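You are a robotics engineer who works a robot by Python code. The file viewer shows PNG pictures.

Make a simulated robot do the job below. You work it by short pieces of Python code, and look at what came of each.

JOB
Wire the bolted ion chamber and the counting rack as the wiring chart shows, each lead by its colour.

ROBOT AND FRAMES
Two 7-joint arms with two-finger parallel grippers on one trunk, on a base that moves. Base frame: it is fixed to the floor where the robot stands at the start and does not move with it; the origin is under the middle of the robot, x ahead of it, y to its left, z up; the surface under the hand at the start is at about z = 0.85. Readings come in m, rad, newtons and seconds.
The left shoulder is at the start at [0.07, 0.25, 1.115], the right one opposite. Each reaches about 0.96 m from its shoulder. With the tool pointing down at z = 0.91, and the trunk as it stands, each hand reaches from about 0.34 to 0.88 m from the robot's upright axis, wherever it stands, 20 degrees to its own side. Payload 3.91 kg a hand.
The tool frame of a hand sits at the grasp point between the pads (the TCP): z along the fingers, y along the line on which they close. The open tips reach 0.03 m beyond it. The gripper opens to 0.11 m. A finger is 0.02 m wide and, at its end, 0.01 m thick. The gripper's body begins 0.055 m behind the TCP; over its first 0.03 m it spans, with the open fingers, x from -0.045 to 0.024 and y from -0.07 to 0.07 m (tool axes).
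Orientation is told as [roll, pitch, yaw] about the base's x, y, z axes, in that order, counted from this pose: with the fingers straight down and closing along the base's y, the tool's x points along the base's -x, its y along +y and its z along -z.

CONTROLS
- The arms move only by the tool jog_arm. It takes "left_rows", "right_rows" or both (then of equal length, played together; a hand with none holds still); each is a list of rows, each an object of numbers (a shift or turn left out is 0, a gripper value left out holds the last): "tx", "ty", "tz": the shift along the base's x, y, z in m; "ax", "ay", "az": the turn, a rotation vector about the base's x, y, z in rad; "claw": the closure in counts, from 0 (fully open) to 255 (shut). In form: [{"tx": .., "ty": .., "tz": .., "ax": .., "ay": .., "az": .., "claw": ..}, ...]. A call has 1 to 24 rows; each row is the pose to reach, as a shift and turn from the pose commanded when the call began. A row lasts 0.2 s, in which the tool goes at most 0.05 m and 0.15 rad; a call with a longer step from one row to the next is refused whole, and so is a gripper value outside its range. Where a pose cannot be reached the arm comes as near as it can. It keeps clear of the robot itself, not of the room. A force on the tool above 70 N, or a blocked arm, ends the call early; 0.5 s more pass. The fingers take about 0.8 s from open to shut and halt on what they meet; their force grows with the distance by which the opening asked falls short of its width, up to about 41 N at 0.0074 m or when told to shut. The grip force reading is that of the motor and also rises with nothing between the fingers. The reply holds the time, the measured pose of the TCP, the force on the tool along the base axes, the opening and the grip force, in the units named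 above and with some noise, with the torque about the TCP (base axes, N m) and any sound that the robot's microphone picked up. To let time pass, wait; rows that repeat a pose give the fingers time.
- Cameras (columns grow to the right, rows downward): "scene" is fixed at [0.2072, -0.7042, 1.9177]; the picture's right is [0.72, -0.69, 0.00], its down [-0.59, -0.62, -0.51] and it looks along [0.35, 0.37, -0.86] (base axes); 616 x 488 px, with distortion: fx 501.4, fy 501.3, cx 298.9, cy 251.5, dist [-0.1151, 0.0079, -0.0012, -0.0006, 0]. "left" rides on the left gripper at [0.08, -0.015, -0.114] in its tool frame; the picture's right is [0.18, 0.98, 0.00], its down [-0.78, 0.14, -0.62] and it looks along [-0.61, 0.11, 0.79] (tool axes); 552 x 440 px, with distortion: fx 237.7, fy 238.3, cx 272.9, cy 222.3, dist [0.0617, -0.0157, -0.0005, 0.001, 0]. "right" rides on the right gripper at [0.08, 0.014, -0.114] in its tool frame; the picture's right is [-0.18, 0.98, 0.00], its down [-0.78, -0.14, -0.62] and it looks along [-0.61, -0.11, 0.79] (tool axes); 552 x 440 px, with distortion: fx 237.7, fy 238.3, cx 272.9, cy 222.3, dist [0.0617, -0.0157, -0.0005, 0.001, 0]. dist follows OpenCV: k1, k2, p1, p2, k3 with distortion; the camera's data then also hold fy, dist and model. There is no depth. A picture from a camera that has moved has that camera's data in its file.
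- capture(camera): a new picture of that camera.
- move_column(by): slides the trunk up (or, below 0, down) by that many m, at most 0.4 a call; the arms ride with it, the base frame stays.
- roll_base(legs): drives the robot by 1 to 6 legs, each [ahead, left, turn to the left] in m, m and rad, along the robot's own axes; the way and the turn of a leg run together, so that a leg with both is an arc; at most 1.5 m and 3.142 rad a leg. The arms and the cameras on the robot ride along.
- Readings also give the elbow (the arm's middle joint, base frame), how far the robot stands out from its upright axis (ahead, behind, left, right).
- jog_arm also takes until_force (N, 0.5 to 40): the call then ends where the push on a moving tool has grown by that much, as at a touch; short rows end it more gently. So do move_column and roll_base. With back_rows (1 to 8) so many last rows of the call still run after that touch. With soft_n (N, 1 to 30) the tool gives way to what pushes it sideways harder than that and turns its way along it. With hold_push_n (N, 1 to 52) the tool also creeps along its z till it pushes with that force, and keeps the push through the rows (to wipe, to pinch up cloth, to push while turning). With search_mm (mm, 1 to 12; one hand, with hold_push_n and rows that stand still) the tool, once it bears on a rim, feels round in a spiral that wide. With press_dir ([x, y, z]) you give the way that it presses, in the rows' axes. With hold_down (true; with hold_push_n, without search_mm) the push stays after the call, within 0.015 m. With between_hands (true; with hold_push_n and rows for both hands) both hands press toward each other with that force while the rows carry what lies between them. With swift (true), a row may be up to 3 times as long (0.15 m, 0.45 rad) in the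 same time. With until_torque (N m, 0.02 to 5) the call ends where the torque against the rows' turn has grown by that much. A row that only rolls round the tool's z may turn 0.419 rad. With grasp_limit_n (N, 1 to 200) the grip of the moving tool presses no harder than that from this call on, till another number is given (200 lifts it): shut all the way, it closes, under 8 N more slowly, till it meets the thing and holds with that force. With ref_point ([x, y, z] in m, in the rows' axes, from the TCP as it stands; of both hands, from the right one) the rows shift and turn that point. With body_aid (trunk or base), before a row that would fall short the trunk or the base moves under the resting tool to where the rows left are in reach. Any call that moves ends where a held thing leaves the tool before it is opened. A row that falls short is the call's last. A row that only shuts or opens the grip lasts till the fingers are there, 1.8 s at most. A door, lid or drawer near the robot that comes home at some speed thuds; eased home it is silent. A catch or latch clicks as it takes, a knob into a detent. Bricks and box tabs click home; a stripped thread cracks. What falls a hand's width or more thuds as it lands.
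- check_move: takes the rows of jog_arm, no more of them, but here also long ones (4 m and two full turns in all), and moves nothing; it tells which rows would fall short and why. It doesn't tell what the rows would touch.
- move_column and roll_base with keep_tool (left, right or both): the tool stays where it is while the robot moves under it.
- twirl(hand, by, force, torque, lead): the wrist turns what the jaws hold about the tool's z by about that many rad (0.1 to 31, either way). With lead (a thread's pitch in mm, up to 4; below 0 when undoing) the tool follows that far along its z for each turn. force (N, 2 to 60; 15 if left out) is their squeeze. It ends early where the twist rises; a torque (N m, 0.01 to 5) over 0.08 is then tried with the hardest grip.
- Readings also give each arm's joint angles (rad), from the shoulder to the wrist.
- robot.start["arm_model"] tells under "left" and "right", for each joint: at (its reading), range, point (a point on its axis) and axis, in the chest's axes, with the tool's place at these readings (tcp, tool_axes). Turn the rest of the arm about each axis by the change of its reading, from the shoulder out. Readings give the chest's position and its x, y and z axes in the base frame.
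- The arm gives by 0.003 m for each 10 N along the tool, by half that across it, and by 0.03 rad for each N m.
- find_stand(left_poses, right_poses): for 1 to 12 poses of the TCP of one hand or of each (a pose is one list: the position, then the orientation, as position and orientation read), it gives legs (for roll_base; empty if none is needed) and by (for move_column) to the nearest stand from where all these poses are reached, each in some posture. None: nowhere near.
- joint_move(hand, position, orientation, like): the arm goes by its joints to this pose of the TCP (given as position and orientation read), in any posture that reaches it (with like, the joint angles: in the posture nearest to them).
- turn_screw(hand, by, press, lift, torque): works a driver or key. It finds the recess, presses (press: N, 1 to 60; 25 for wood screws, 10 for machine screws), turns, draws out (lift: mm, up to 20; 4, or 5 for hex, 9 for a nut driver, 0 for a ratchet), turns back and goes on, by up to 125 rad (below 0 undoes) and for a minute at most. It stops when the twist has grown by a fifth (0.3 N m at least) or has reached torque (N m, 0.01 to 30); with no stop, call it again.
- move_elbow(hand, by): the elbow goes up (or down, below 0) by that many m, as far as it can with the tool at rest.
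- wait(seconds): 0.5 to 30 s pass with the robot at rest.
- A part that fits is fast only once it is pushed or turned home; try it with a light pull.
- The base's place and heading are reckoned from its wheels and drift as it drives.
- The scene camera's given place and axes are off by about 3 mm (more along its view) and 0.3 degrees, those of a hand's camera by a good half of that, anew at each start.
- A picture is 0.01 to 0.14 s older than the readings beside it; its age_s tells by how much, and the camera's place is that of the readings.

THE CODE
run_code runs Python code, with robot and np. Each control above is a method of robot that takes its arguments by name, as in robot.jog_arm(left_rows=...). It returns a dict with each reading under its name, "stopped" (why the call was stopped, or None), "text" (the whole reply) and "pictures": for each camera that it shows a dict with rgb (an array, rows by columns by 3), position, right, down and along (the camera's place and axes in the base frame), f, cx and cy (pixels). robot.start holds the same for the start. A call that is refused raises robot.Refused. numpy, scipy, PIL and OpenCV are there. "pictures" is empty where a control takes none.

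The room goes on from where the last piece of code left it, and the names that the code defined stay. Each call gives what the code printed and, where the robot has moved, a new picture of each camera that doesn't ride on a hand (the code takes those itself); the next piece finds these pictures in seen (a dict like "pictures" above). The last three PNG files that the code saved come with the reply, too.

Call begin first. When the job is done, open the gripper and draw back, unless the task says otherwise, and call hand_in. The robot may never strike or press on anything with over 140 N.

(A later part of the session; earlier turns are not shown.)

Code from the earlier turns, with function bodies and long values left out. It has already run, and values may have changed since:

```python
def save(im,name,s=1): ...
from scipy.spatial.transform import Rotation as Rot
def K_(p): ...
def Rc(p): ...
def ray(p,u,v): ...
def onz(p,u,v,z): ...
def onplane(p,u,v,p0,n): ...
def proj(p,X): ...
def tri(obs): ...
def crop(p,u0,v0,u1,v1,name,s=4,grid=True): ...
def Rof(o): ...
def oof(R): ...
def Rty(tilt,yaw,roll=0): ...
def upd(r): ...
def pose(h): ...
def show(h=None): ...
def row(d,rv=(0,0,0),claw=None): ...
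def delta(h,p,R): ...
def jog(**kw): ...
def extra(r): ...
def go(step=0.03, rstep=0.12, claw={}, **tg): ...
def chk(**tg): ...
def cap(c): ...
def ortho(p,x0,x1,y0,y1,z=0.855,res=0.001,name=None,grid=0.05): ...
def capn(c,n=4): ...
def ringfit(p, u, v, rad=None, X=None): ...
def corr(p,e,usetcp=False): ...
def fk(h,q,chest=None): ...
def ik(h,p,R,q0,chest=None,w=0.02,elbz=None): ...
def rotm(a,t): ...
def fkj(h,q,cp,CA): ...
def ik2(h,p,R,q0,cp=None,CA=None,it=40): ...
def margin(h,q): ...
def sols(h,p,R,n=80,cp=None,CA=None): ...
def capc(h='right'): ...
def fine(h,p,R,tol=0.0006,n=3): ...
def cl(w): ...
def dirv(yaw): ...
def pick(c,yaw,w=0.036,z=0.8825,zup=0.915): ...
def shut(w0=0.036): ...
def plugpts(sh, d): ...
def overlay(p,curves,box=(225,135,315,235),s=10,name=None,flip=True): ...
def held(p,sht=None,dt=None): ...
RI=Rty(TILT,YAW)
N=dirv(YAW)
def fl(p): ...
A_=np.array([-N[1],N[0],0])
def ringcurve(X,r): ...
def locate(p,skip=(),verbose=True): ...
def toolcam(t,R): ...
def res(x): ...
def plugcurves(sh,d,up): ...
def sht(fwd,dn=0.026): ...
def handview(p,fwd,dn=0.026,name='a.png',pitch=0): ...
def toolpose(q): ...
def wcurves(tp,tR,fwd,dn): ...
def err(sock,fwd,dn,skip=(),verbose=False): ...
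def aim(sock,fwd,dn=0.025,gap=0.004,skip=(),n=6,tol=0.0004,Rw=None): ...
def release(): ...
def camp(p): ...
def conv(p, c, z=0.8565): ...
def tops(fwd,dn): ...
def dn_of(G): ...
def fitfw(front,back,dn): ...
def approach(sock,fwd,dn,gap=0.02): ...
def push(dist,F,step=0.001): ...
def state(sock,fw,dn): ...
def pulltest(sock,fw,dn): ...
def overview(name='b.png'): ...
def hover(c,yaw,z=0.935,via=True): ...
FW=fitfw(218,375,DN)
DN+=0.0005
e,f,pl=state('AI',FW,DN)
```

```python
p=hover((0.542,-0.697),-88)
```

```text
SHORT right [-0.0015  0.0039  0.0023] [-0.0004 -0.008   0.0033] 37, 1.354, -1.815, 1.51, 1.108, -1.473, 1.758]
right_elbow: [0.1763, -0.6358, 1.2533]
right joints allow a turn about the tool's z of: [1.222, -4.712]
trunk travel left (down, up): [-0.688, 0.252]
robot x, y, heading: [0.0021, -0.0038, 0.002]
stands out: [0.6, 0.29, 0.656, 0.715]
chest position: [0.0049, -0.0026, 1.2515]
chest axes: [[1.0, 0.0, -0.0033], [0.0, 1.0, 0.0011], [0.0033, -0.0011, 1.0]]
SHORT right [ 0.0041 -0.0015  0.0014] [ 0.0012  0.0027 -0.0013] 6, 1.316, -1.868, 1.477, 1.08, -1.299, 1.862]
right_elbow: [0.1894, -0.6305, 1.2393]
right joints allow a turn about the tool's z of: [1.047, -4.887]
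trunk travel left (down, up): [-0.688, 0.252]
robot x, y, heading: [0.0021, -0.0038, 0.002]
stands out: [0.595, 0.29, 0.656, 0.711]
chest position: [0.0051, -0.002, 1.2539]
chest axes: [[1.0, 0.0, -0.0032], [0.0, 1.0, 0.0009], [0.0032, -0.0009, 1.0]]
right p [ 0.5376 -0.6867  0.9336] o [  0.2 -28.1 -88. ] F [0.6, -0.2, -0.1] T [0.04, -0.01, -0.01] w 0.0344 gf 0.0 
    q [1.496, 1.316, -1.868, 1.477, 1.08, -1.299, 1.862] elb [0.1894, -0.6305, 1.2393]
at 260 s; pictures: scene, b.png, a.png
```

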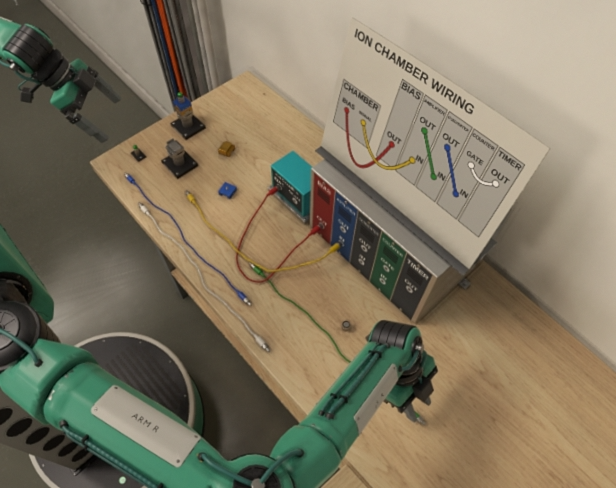

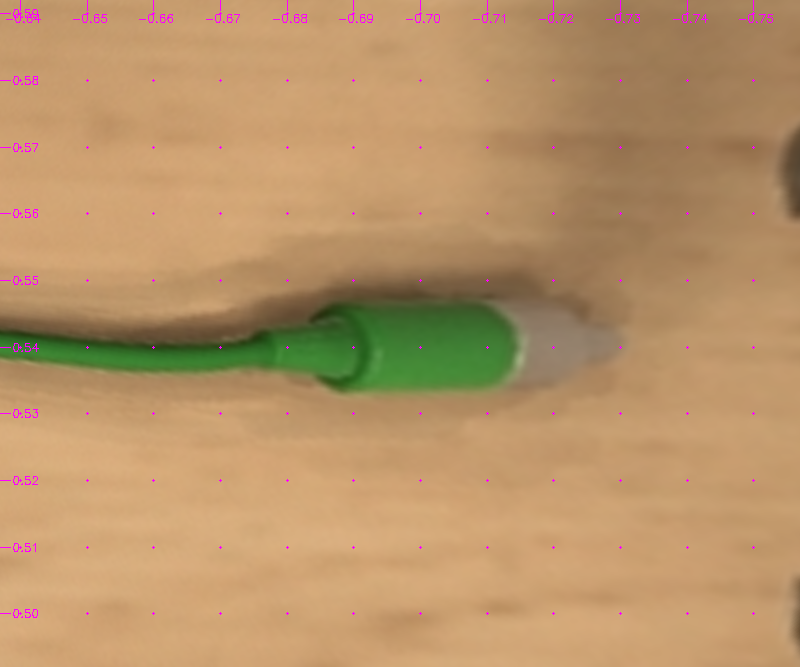

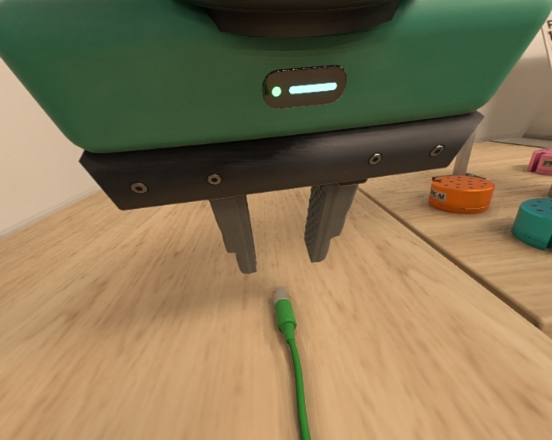

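```python
r=pick((0.540,-0.695),-89,w=0.032)
if not r['stopped']:
    shut(0.032); G=capc(); DN=dn_of(G); print(DN); _=handview(G,0.033,DN)
    go(right=([0.539,-0.69,0.90],Rty(28,-89)),step=0.01)
    go(right=([0.535,-0.79,0.91],Rty(28,-89)),step=0.008); show('right')
```

```text
right p [ 0.5388 -0.6863  0.8819] o [ -0.2 -27.7 -88.6] F [0.2, 0.5, -0.1] T [-0.01, 0.01, 0.01] w 0.0325 gf 0.0 
    q [1.412, 1.258, -1.908, 1.403, 1.087, -1.196, 1.916] elb [0.2069, -0.624, 1.2307]
right p [ 0.5389 -0.6865  0.8814] o [ -0.3 -27.5 -88.6] F [0.3, 0.3, 0.4] T [0.0, 0.01, 0.0] w 0.0125 gf 37.0 
    q [1.41, 1.258, -1.906, 1.401, 1.089, -1.196, 1.915] elb [0.2084, -0.6251, 1.2288]
dz cam, tcp -0.0003883168984207819 -0.0012988890332983338
0.024156397034140444
right p [ 0.5339 -0.7911  0.9092] o [  0.2 -27.8 -89. ] F [0.5, 0.8, -0.2] T [0.0, 0.01, -0.04] w 0.0125 gf 37.5 
    q [1.438, 1.288, -1.897, 1.157, 1.189, -1.107, 1.632] elb [0.1981, -0.6322, 1.2328]
at 275 s; pictures: scene, a.png
```

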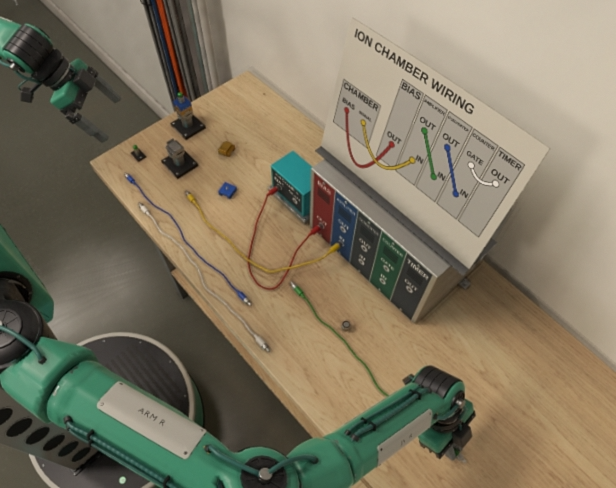

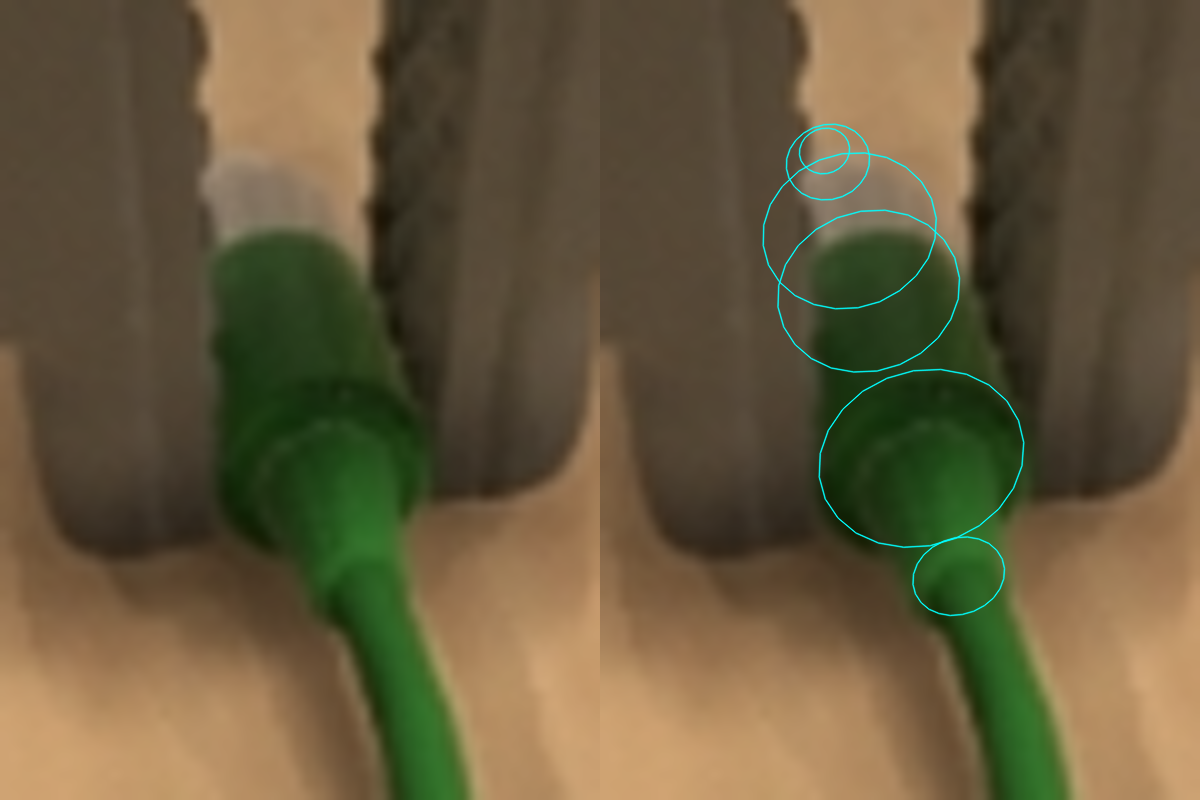

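```python
FW=fitfw(229,383,DN)
go(left=([0.43,-0.03,1.15],Rty(15,-55)),claw={'left':255}); show('left')
go(right=([0.53,-0.74,1.03],Rty(28,-85)),step=0.02)
go(right=([0.53,-0.58,1.17],Rty(28,-70)),step=0.02)
q1=capc('left')
go(right=([0.56,-0.42,1.19],Rty(28,-30)),step=0.02,rstep=0.08)
q2=capc('left')
go(right=([0.62,-0.375,1.12],Rty(28,-15)),step=0.015,rstep=0.08)
q3=capc('left')
save(np.vstack([fl(q)[200:440] for q in (q1,q2,q3)]),'a.png',2); show('right')
```

```text
fwd [0.0316] res [-3.7811  2.9448]
left p [ 0.4314 -0.0305  1.1496] o [ -0.2 -15.1 -54.8] F [0.0, 0.4, -0.8] T [0.0, 0.0, -0.02] w 0.0 gf 31.6 
    q [1.847, 0.386, -1.599, 2.115, -1.501, 1.312, -2.351] elb [0.4317, 0.3807, 1.3542]
right p [ 0.6202 -0.3748  1.1186] o [  0.1 -27.9 -15. ] F [-0.2, 0.0, 0.8] T [0.01, -0.01, -0.01] w 0.0125 gf 37.2 
    q [1.63, 1.127, -1.578, 1.932, 1.176, -1.372, 1.103] elb [0.2577, -0.6015, 1.2756]
at 288 s; pictures: scene, a.png
```

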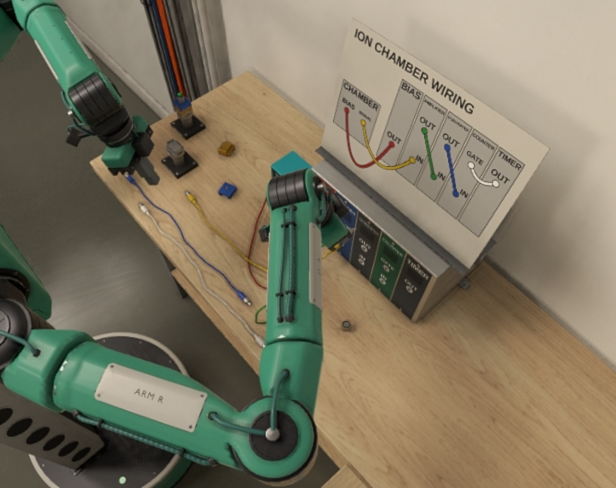

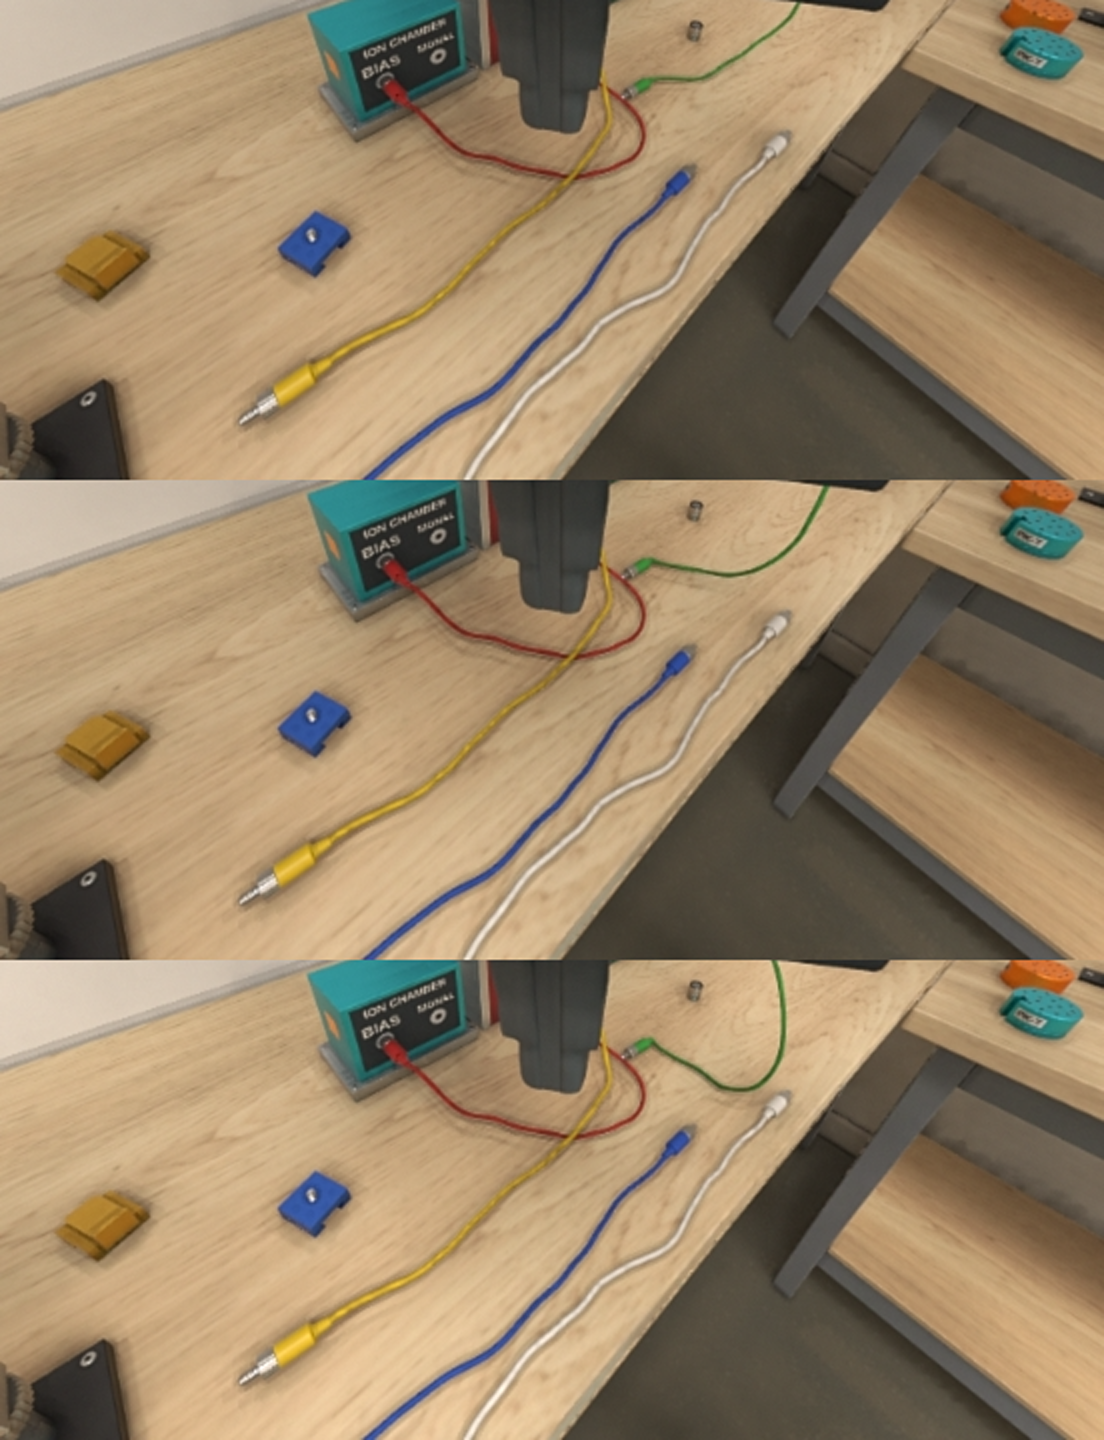

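```python
go(right=([0.645,-0.383,1.05],RI),step=0.012,rstep=0.06)
q1=capc('left')
go(right=([0.648,-0.383,0.98],RI),step=0.012)
q2=capc('left')
save(np.vstack([fl(q)[170:330,220:460] for q in (q1,q2)]),'a.png',4); show('right')
```

```text
right p [ 0.6467 -0.38    0.9794] o [ -0.1 -28.1  -2.2] F [-0.1, 0.6, 0.7] T [0.0, 0.0, 0.01] w 0.0125 gf 37.6 
    q [1.381, 1.094, -1.637, 1.787, 1.044, -1.025, 0.897] elb [0.2659, -0.5966, 1.2306]
at 292 s; pictures: scene, a.png
```

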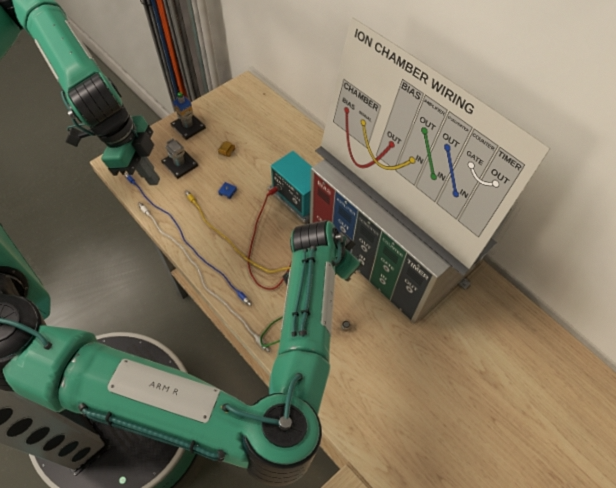

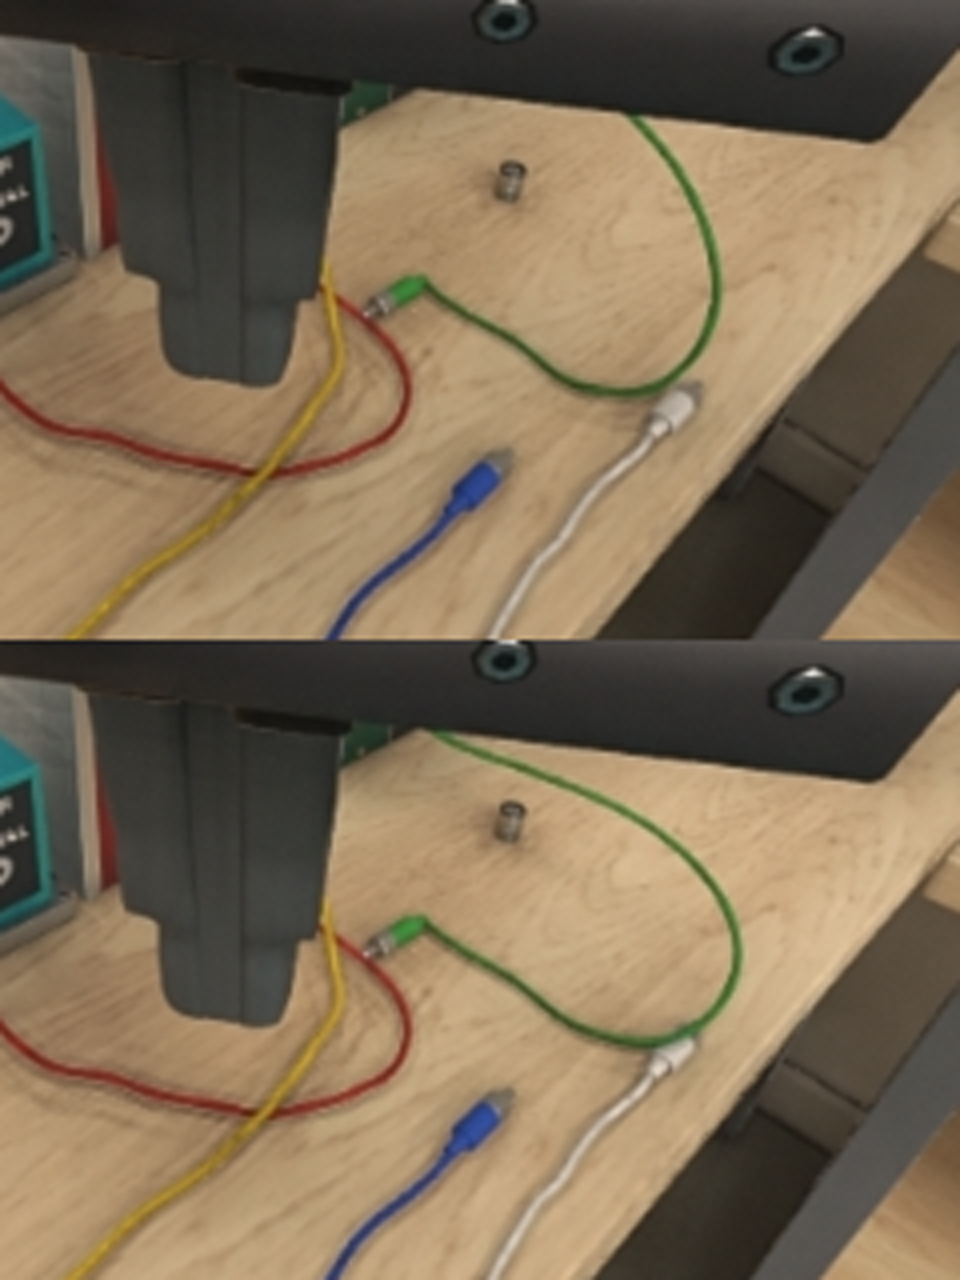

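```python
USED=['BO','CB','AI']
_loc=locate
def locate(p,skip=(),verbose=True): return _loc(p,skip=tuple(skip)+tuple(USED),verbose=verbose)
def aim(sock,fwd,dn,gap=0.002,n=6,tol=0.00055,off=(0.0003,0.0005)):
    for i in range(n+1):
        e,pl,tp,tR=err(sock,fwd,dn,verbose=(i==0)); rv=Rot.from_matrix(RI@tR.T).as_rotvec()
        print('  err mm (in, left, up)',(e*1000).round(1),'rot',np.degrees(rv).round(2))
        e2=e-[-gap,off[0],off[1]]
        if i==n or (np.hypot(e2[1],e2[2])<tol and abs(e2[0])<0.0015): break
        g=1 if i<1 else 0.7
        d=-e2[0]*N-g*e2[1]*A_-g*e2[2]*np.array([0,0,1.])
        if np.linalg.norm(rv)<0.008: rv=rv*0
        k=max(2,int(np.ceil(np.linalg.norm(d)/0.004)))
        jog(right_rows=[row(d*(j+1)/k,rv*(j+1)/k) for j in range(k)])
    return e,pl
DN+=0.0003
approach('VI',FW,DN,gap=0.012)
e,pl=aim('VI',FW,DN)
r=push(0.012,5); e,f,pl=state('VI',FW,DN)
a=handview(pl,FW,DN,name='a.png'); q=capc('left'); save(np.hstack([fl(pl),fl(q)]),'b.png')
```

```text
loc [('CI', 1.04)] shift [ 0.0001  0.0002 -0.    ] rot [0.   0.01 0.  ] res [ 0. -0.]
  err mm (in, left, up) [-14.1   0.2   1.3] rot [ 0.18 -0.06  0.22]
  err mm (in, left, up) [-1.1 -0.7 -0.3] rot [ 0.05 -0.08  0.25]
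  err mm (in, left, up) [-1.7 -0.3  0.3] rot [ 0.11 -0.11  0.15]
  err mm (in, left, up) [-1.4  0.  -0.2] rot [ 0.15 -0.07  0.09]
  err mm (in, left, up) [-2.2  0.8  0.1] rot [ 0.15 -0.12  0.18]
  err mm (in, left, up) [-2.2  0.7  0.1] rot [ 0.16 -0.12  0.18]
  err mm (in, left, up) [-1.3 -0.2  0.7] rot [ 0.11 -0.12  0.12]
  push: moved [ 4.7  0.7 -0.5] F [0.3 0.8 1.1] T [0.04, -0.03, 0.04] w 0.0125 stop HEARD None
  depth [2.2 0.7 1.7] F [0.3 2.  0.7]
at 305 s; pictures: scene, a.png, b.png
```

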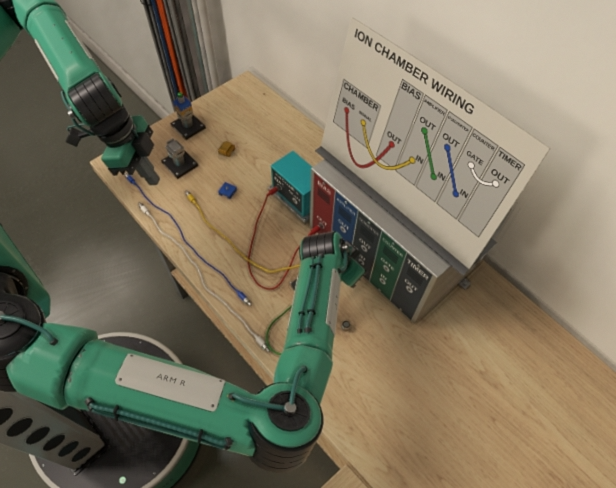

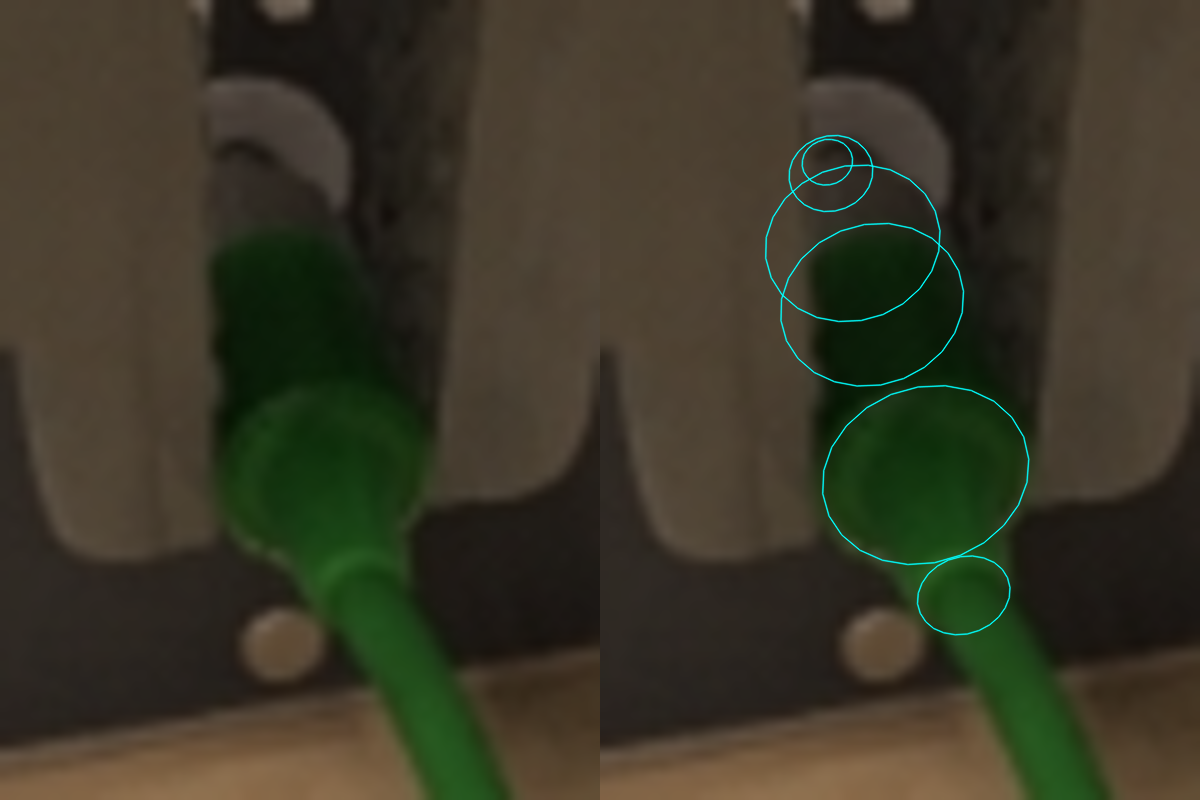

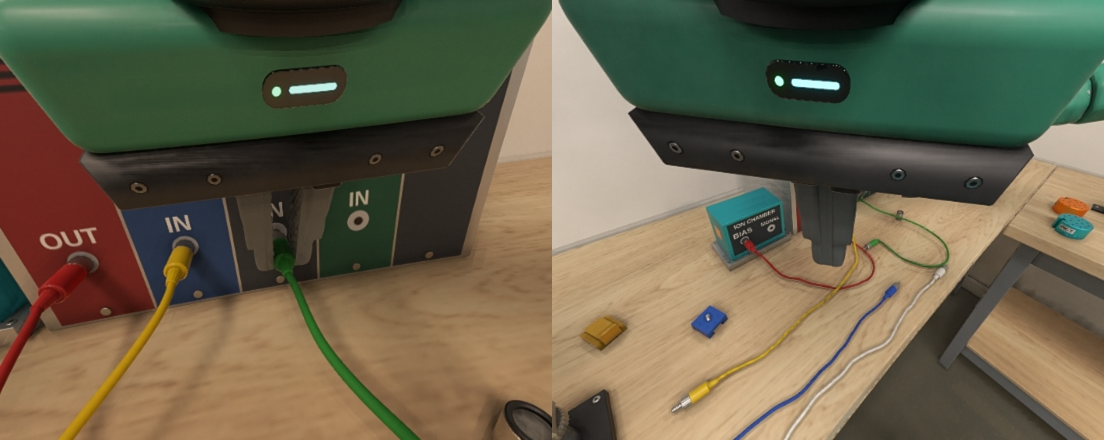

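```python
r=push(0.016,20); e,f,pl=state('VI',FW,DN)
a=handview(pl,FW,DN,name='a.png')
```

```text
push: moved [9.8 1.1 1.4] F [-12.8   2.5   3.9] T [0.08, 0.14, 0.12] w 0.0125  HEARD snap
  depth [12.   0.8  1.6] F [-12.5   2.    5. ]
at 310 s; pictures: scene, a.png
```

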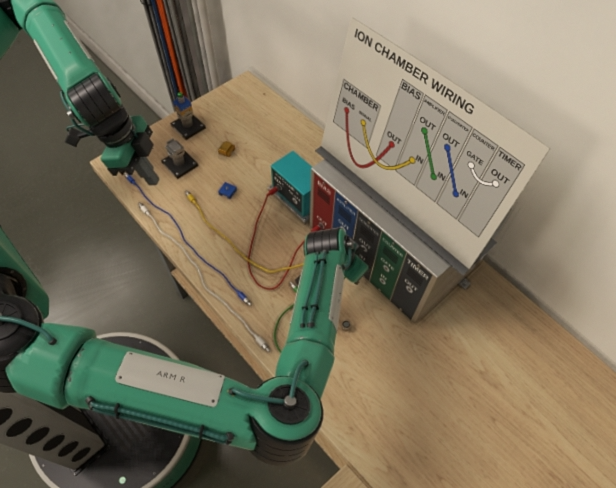

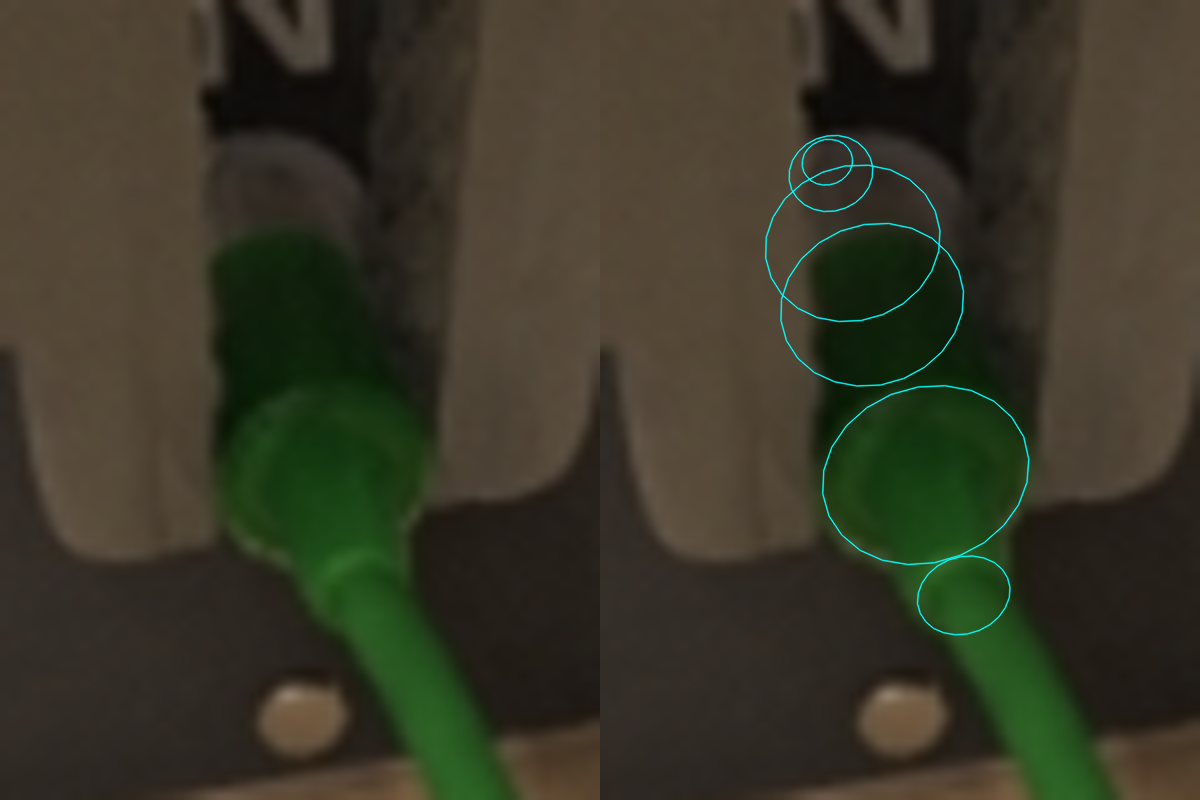

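```python
r=push(0.002,5)
if pulltest('VI',FW,DN):
    release(); USED.append('VI')
    go(left=([0.43,0.08,1.17],Rty(15,-55)))
    go(right=([0.56,-0.35,1.04],Rty(28,30)))
    p=hover((0.538,-0.318),85)
```

```text
push: moved [0.1 0.  0.2] F [-15.7   2.7   3.3] T [0.06, 0.25, 0.04] w 0.0125  HEARD None
  depth [12.7  0.5  1.3] F [-15.8   1.9   3.1]
  depth [12.1  0.8  1.6] F [-10.8   3.1   2.3]
  depth [11.6  1.1  1.9] F [-4.8  2.3  1.8]
  depth [11.7  0.9  1.9] F [0.9 3.1 1.5]
  depth [11.6  1.   1.9] F [ 4.1  2.  -0.5]
holds
right p [ 0.5369 -0.3277  0.9368] o [ -0.1 -28.   84.9] F [-0.8, 0.1, 0.0] T [-0.01, 0.02, -0.01] w 0.0337 gf 0.1 
    q [1.183, 1.176, -1.534, 1.791, 1.777, -0.991, -1.019] elb [0.2314, -0.612, 1.2104]
at 328 s; pictures: scene, b.png, a.png
```

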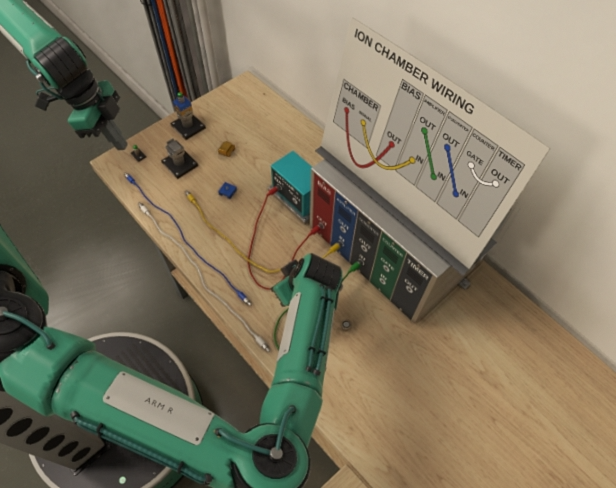

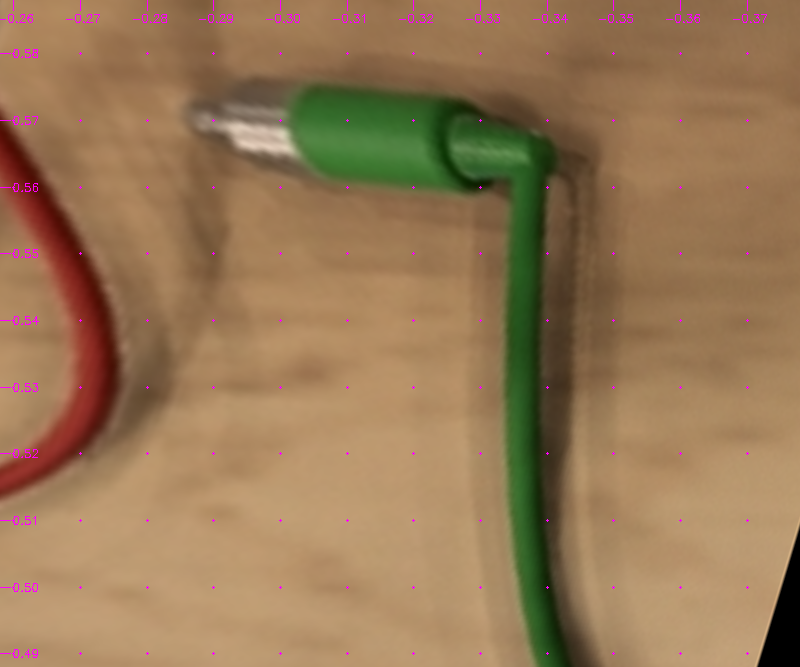

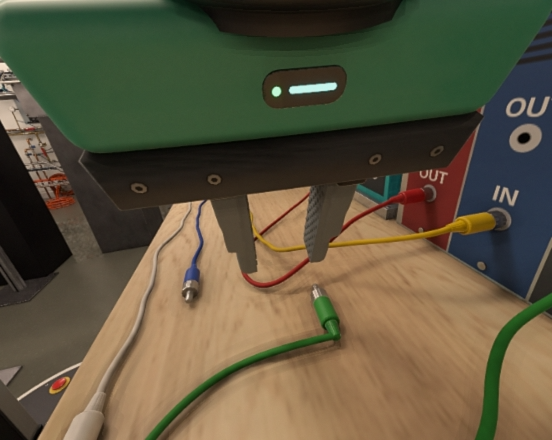

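```python
r=pick((0.567,-0.321),82,w=0.030)
if not r['stopped']:
    shut(0.030); G=capc(); DN=dn_of(G); print(DN); _=handview(G,0.032,DN)
    go(right=([0.568,-0.33,0.96],Rty(28,80)),step=0.012)
    go(right=([0.61,-0.325,1.0],Rty(28,15)),step=0.012,rstep=0.07)
    p=capc(); _=handview(p,0.032,DN,name='b.png'); show('right')
```

```text
right p [ 0.5641 -0.3307  0.881 ] o [  0.2 -28.4  82.1] F [-0.2, -0.4, 1.2] T [0.02, -0.02, -0.04] w 0.0305 gf 0.0 
    q [1.131, 1.089, -1.567, 1.642, 1.791, -0.913, -1.07] elb [0.2527, -0.5932, 1.1902]
right p [ 0.5646 -0.3306  0.8815] o [  0.  -28.2  82.1] F [-1.0, -0.8, 1.2] T [0.0, 0.04, 0.0] w 0.0125 gf 38.4 
    q [1.133, 1.089, -1.566, 1.642, 1.787, -0.913, -1.068] elb [0.2527, -0.5932, 1.1902]
dz cam, tcp 8.900456805571721e-06 -0.0008399527898392822
0.024584473833483146
right p [ 0.6106 -0.3241  0.9997] o [ -0.3 -27.9  14.9] F [-0.1, -0.3, 0.4] T [-0.01, 0.03, -0.01] w 0.0124 gf 37.6 
    q [1.339, 1.114, -1.564, 1.93, 1.093, -1.021, 0.682] elb [0.259, -0.6009, 1.2301]
at 344 s; pictures: scene, a.png, b.png
```

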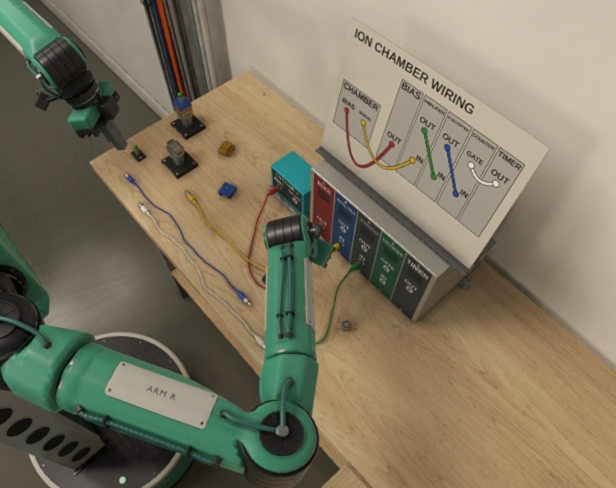

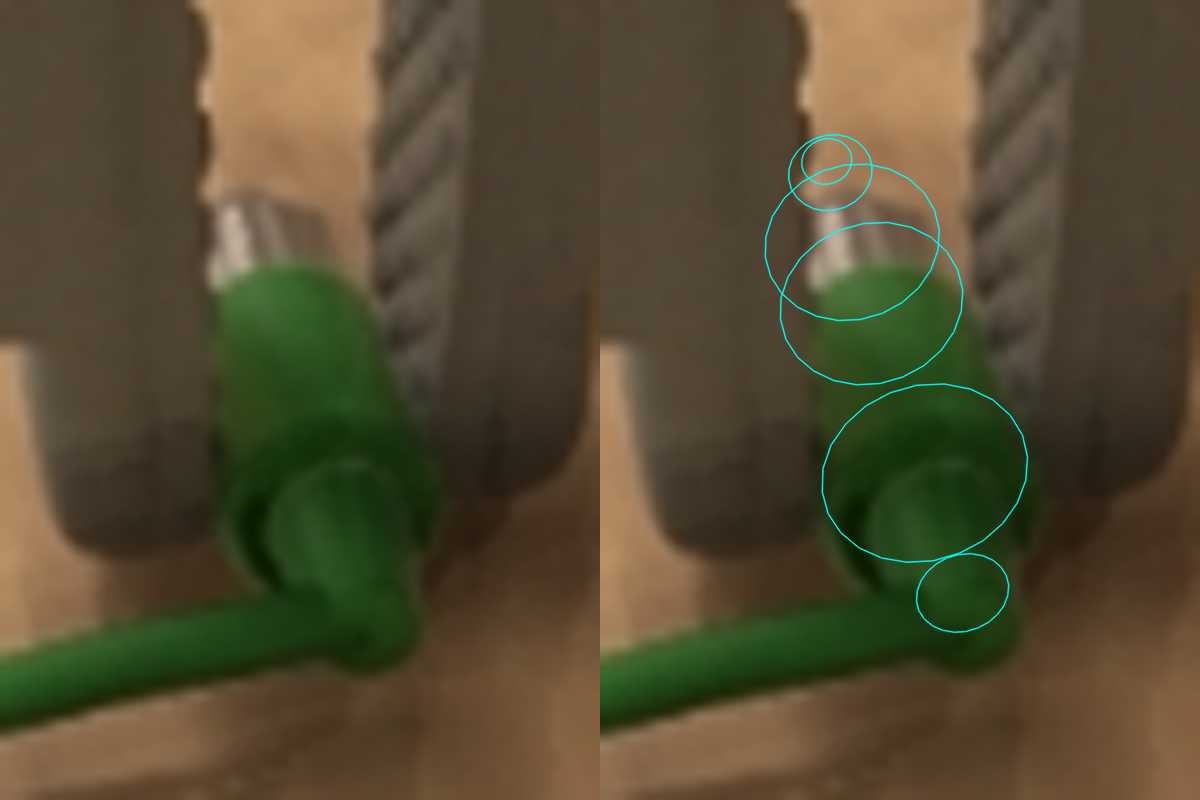

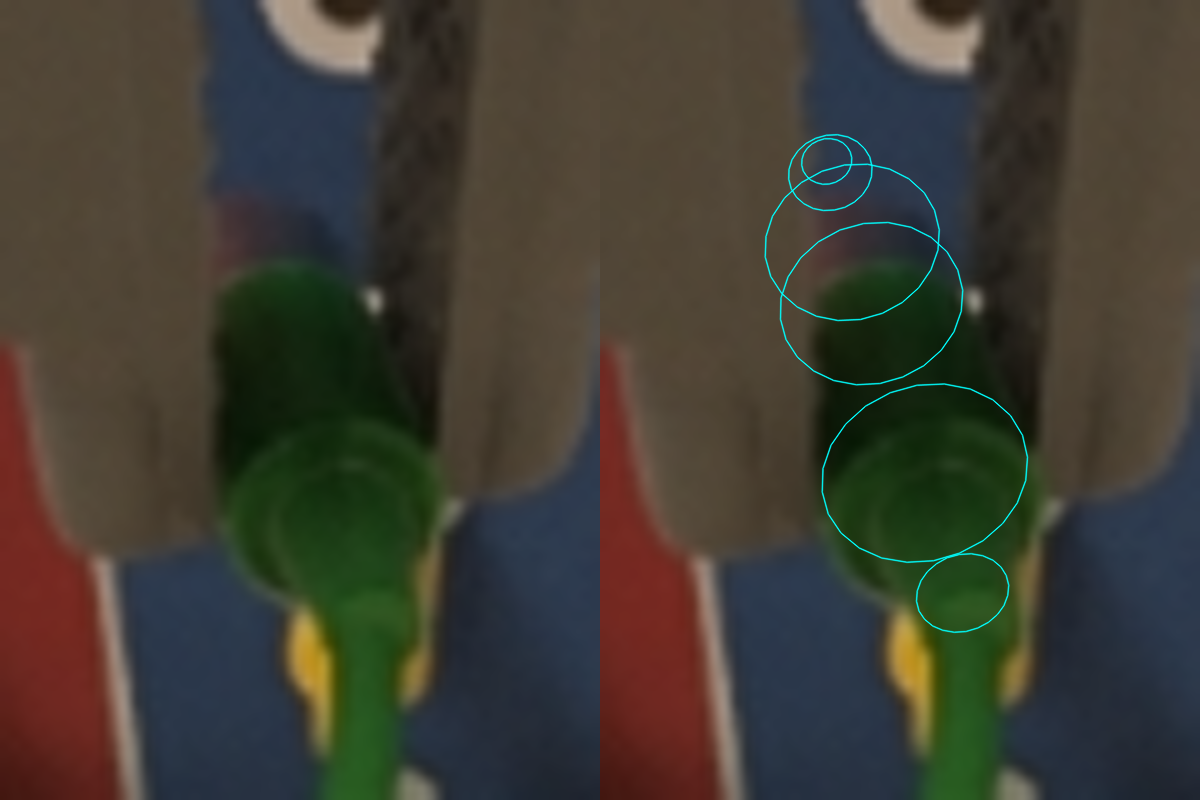

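```python
FW=fitfw(260,418,DN)
approach('AO',FW,DN,gap=0.015)
e,pl=aim('AO',FW,DN)
r=push(0.012,5); e,f,pl=state('AO',FW,DN)
a=handview(pl,FW,DN,name='a.png'); q=capc('left'); save(np.hstack([fl(pl),fl(q)]),'b.png')
```

```text
fwd [0.0282] res [-5.67    4.3928]
loc [('CI', 1.02), ('VO', 1.03), ('CG', 1.03), ('TO', 1.03), ('CS', 1.03)] shift [-0.0001  0.     -0.0003] rot [ 0.09  0.06 -0.05] res [-0.1 -0.  -0.  -0.1  0.   0.   0.1  0.1  0.   0.1]
  err mm (in, left, up) [-15.6  -0.2  -0.9] rot [-0.09  0.08  0.25]
  err mm (in, left, up) [-3.3  0.9  1. ] rot [-0.08  0.08  0.23]
  err mm (in, left, up) [-2.5  1.   0.4] rot [-0.09  0.14  0.21]
  err mm (in, left, up) [-2.5  1.   0.5] rot [-0.09  0.14  0.21]
  err mm (in, left, up) [-1.4  0.5  1.2] rot [-0.09  0.11  0.22]
  err mm (in, left, up) [-1.4  0.5  1.1] rot [-0.08  0.11  0.22]
  err mm (in, left, up) [-2.5  0.6 -0.2] rot [-0.08  0.1   0.23]
  push: moved [ 5.8  2.2 -0.3] F [-1.3 -0.4 -1. ] T [0.02, 0.06, 0.01] w 0.0124 stop HEARD None
  depth [ 1.9  1.1 -0.6] F [-1.6 -0.4 -1.7]
at 357 s; pictures: scene, a.png, b.png
```

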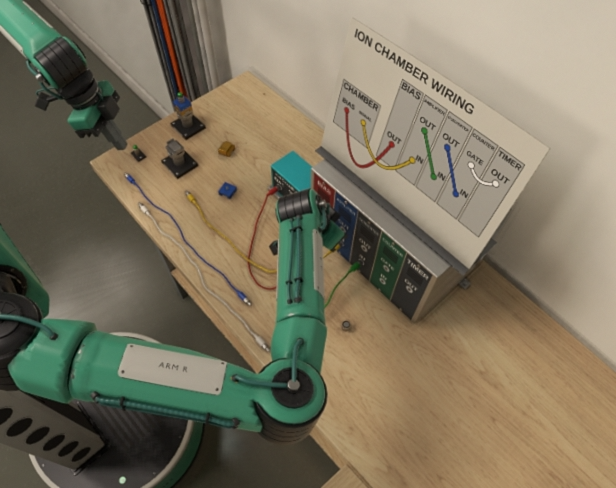

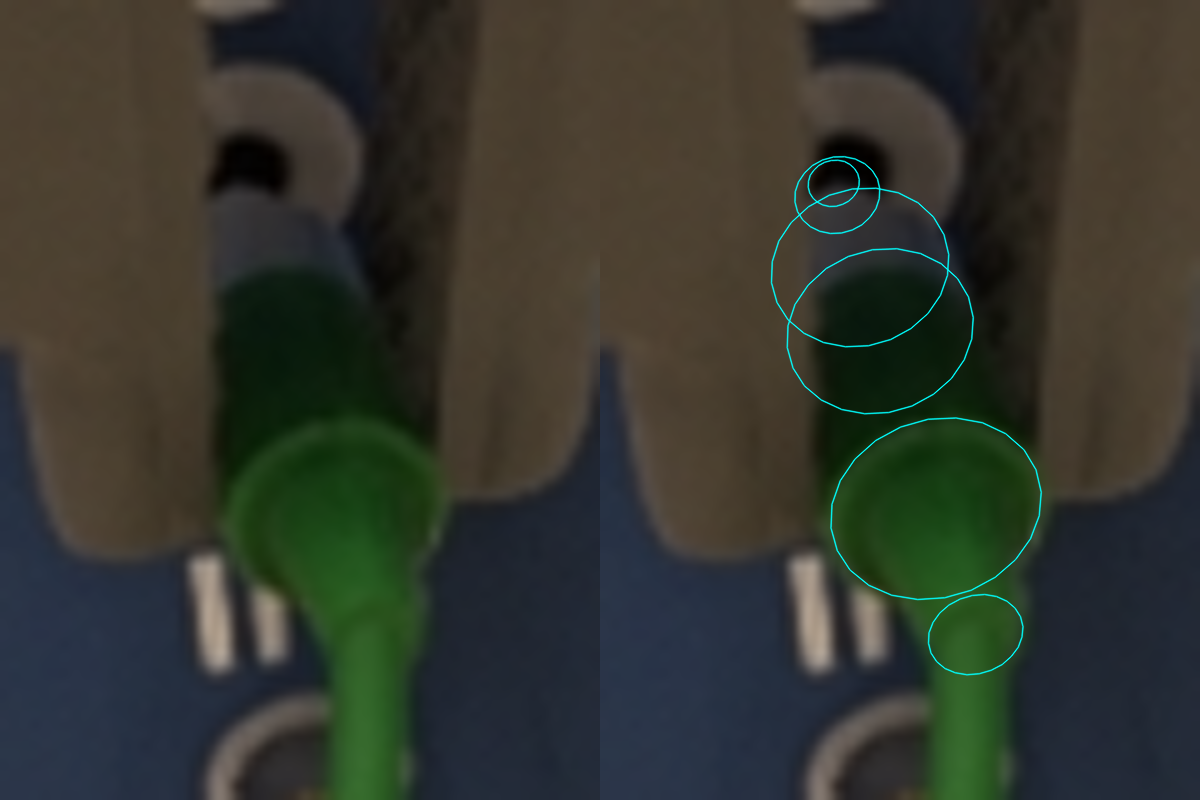

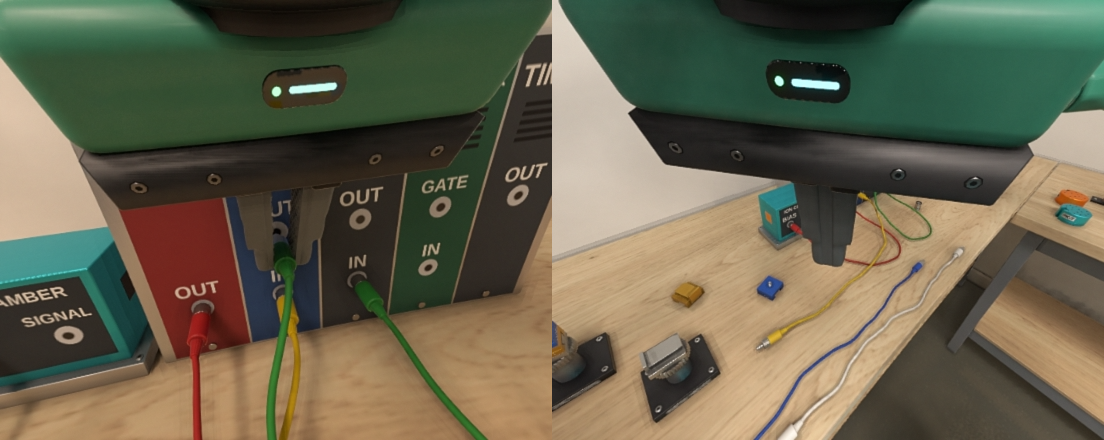

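```python
jog(right_rows=[row(-N*0.0015),row(-N*0.003)])
e,pl=aim('AO',FW,DN,gap=0.0005,off=(0.0003,0.0018))
r=push(0.010,5); e,f,pl=state('AO',FW,DN)
a=handview(pl,FW,DN,name='a.png')
```

```text
loc [('CI', 1.03), ('VO', 1.04), ('CG', 1.03), ('TO', 1.03), ('CS', 1.04)] shift [ 0.001  -0.0005  0.0016] rot [ 0.03 -0.06 -0.01] res [-0.1 -0.1 -0.  -0.1  0.   0.   0.1  0.1  0.   0.1]
  err mm (in, left, up) [-1.2  0.1  0. ] rot [-0.14 -0.17  0.15]
  err mm (in, left, up) [-0.2  0.4  1.5] rot [-0.14 -0.21  0.14]
  push: moved [6.8 0.5 1.6] F [-2.7  1.1  0.2] T [0.0, 0.06, -0.03] w 0.0124 stop HEARD None
  depth [6.6 0.4 1.8] F [-0.3 -0.  -0.3]
at 363 s; pictures: scene, a.png
```

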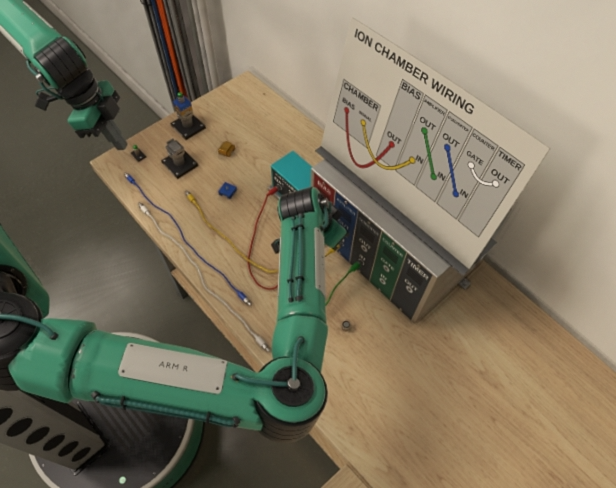

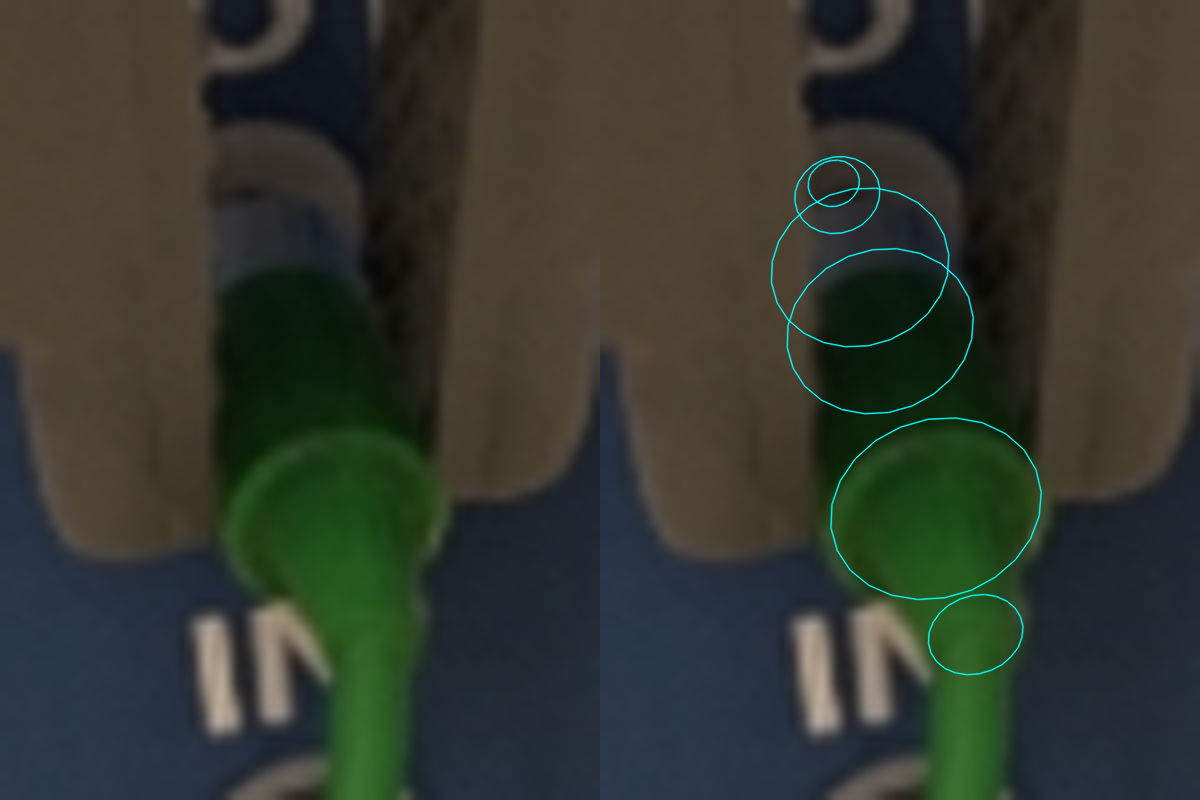

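```python
r=push(0.014,20); e,f,pl=state('AO',FW,DN)
a=handview(pl,FW,DN,name='a.png')
if r.get('heard')=='snap' and pulltest('AO',FW,DN):
    release(); USED.append('AO'); p1=capc()
    p,a=overview(); save(np.hstack([fl(p1),fl(p)]),'c.png'); save(a,'b.png'); show('right')
```

```text
push: moved [ 6.9  0.5 -0.5] F [-3.8 -0.8  0.5] T [-0.02, 0.19, -0.07] w 0.0124 stop HEARD snap
  depth [12.7  0.3  1.9] F [-5.4  0.2  0.7]
  depth [12.7  0.4  1.9] F [-5.3 -0.6 -0.5]
  depth [12.7  0.3  1.9] F [-3.  -0.1  0.4]
  depth [12.6  0.3  2. ] F [-1.6 -0.2  0.1]
  depth [12.5  0.3  2. ] F [ 5.1 -1.4  1.3]
holds
right p [ 0.5189 -0.2688  1.1689] o [0.2 0.1 0.3] F [0.8, 1.1, -0.1] T [-0.03, -0.02, -0.01] w 0.0304 gf 0.0 
    q [1.587, 0.97, -1.356, 1.991, 1.674, -1.772, 1.028] elb [0.3118, -0.5674, 1.2871]
at 380 s; pictures: scene, a.png, c.png, b.png
```

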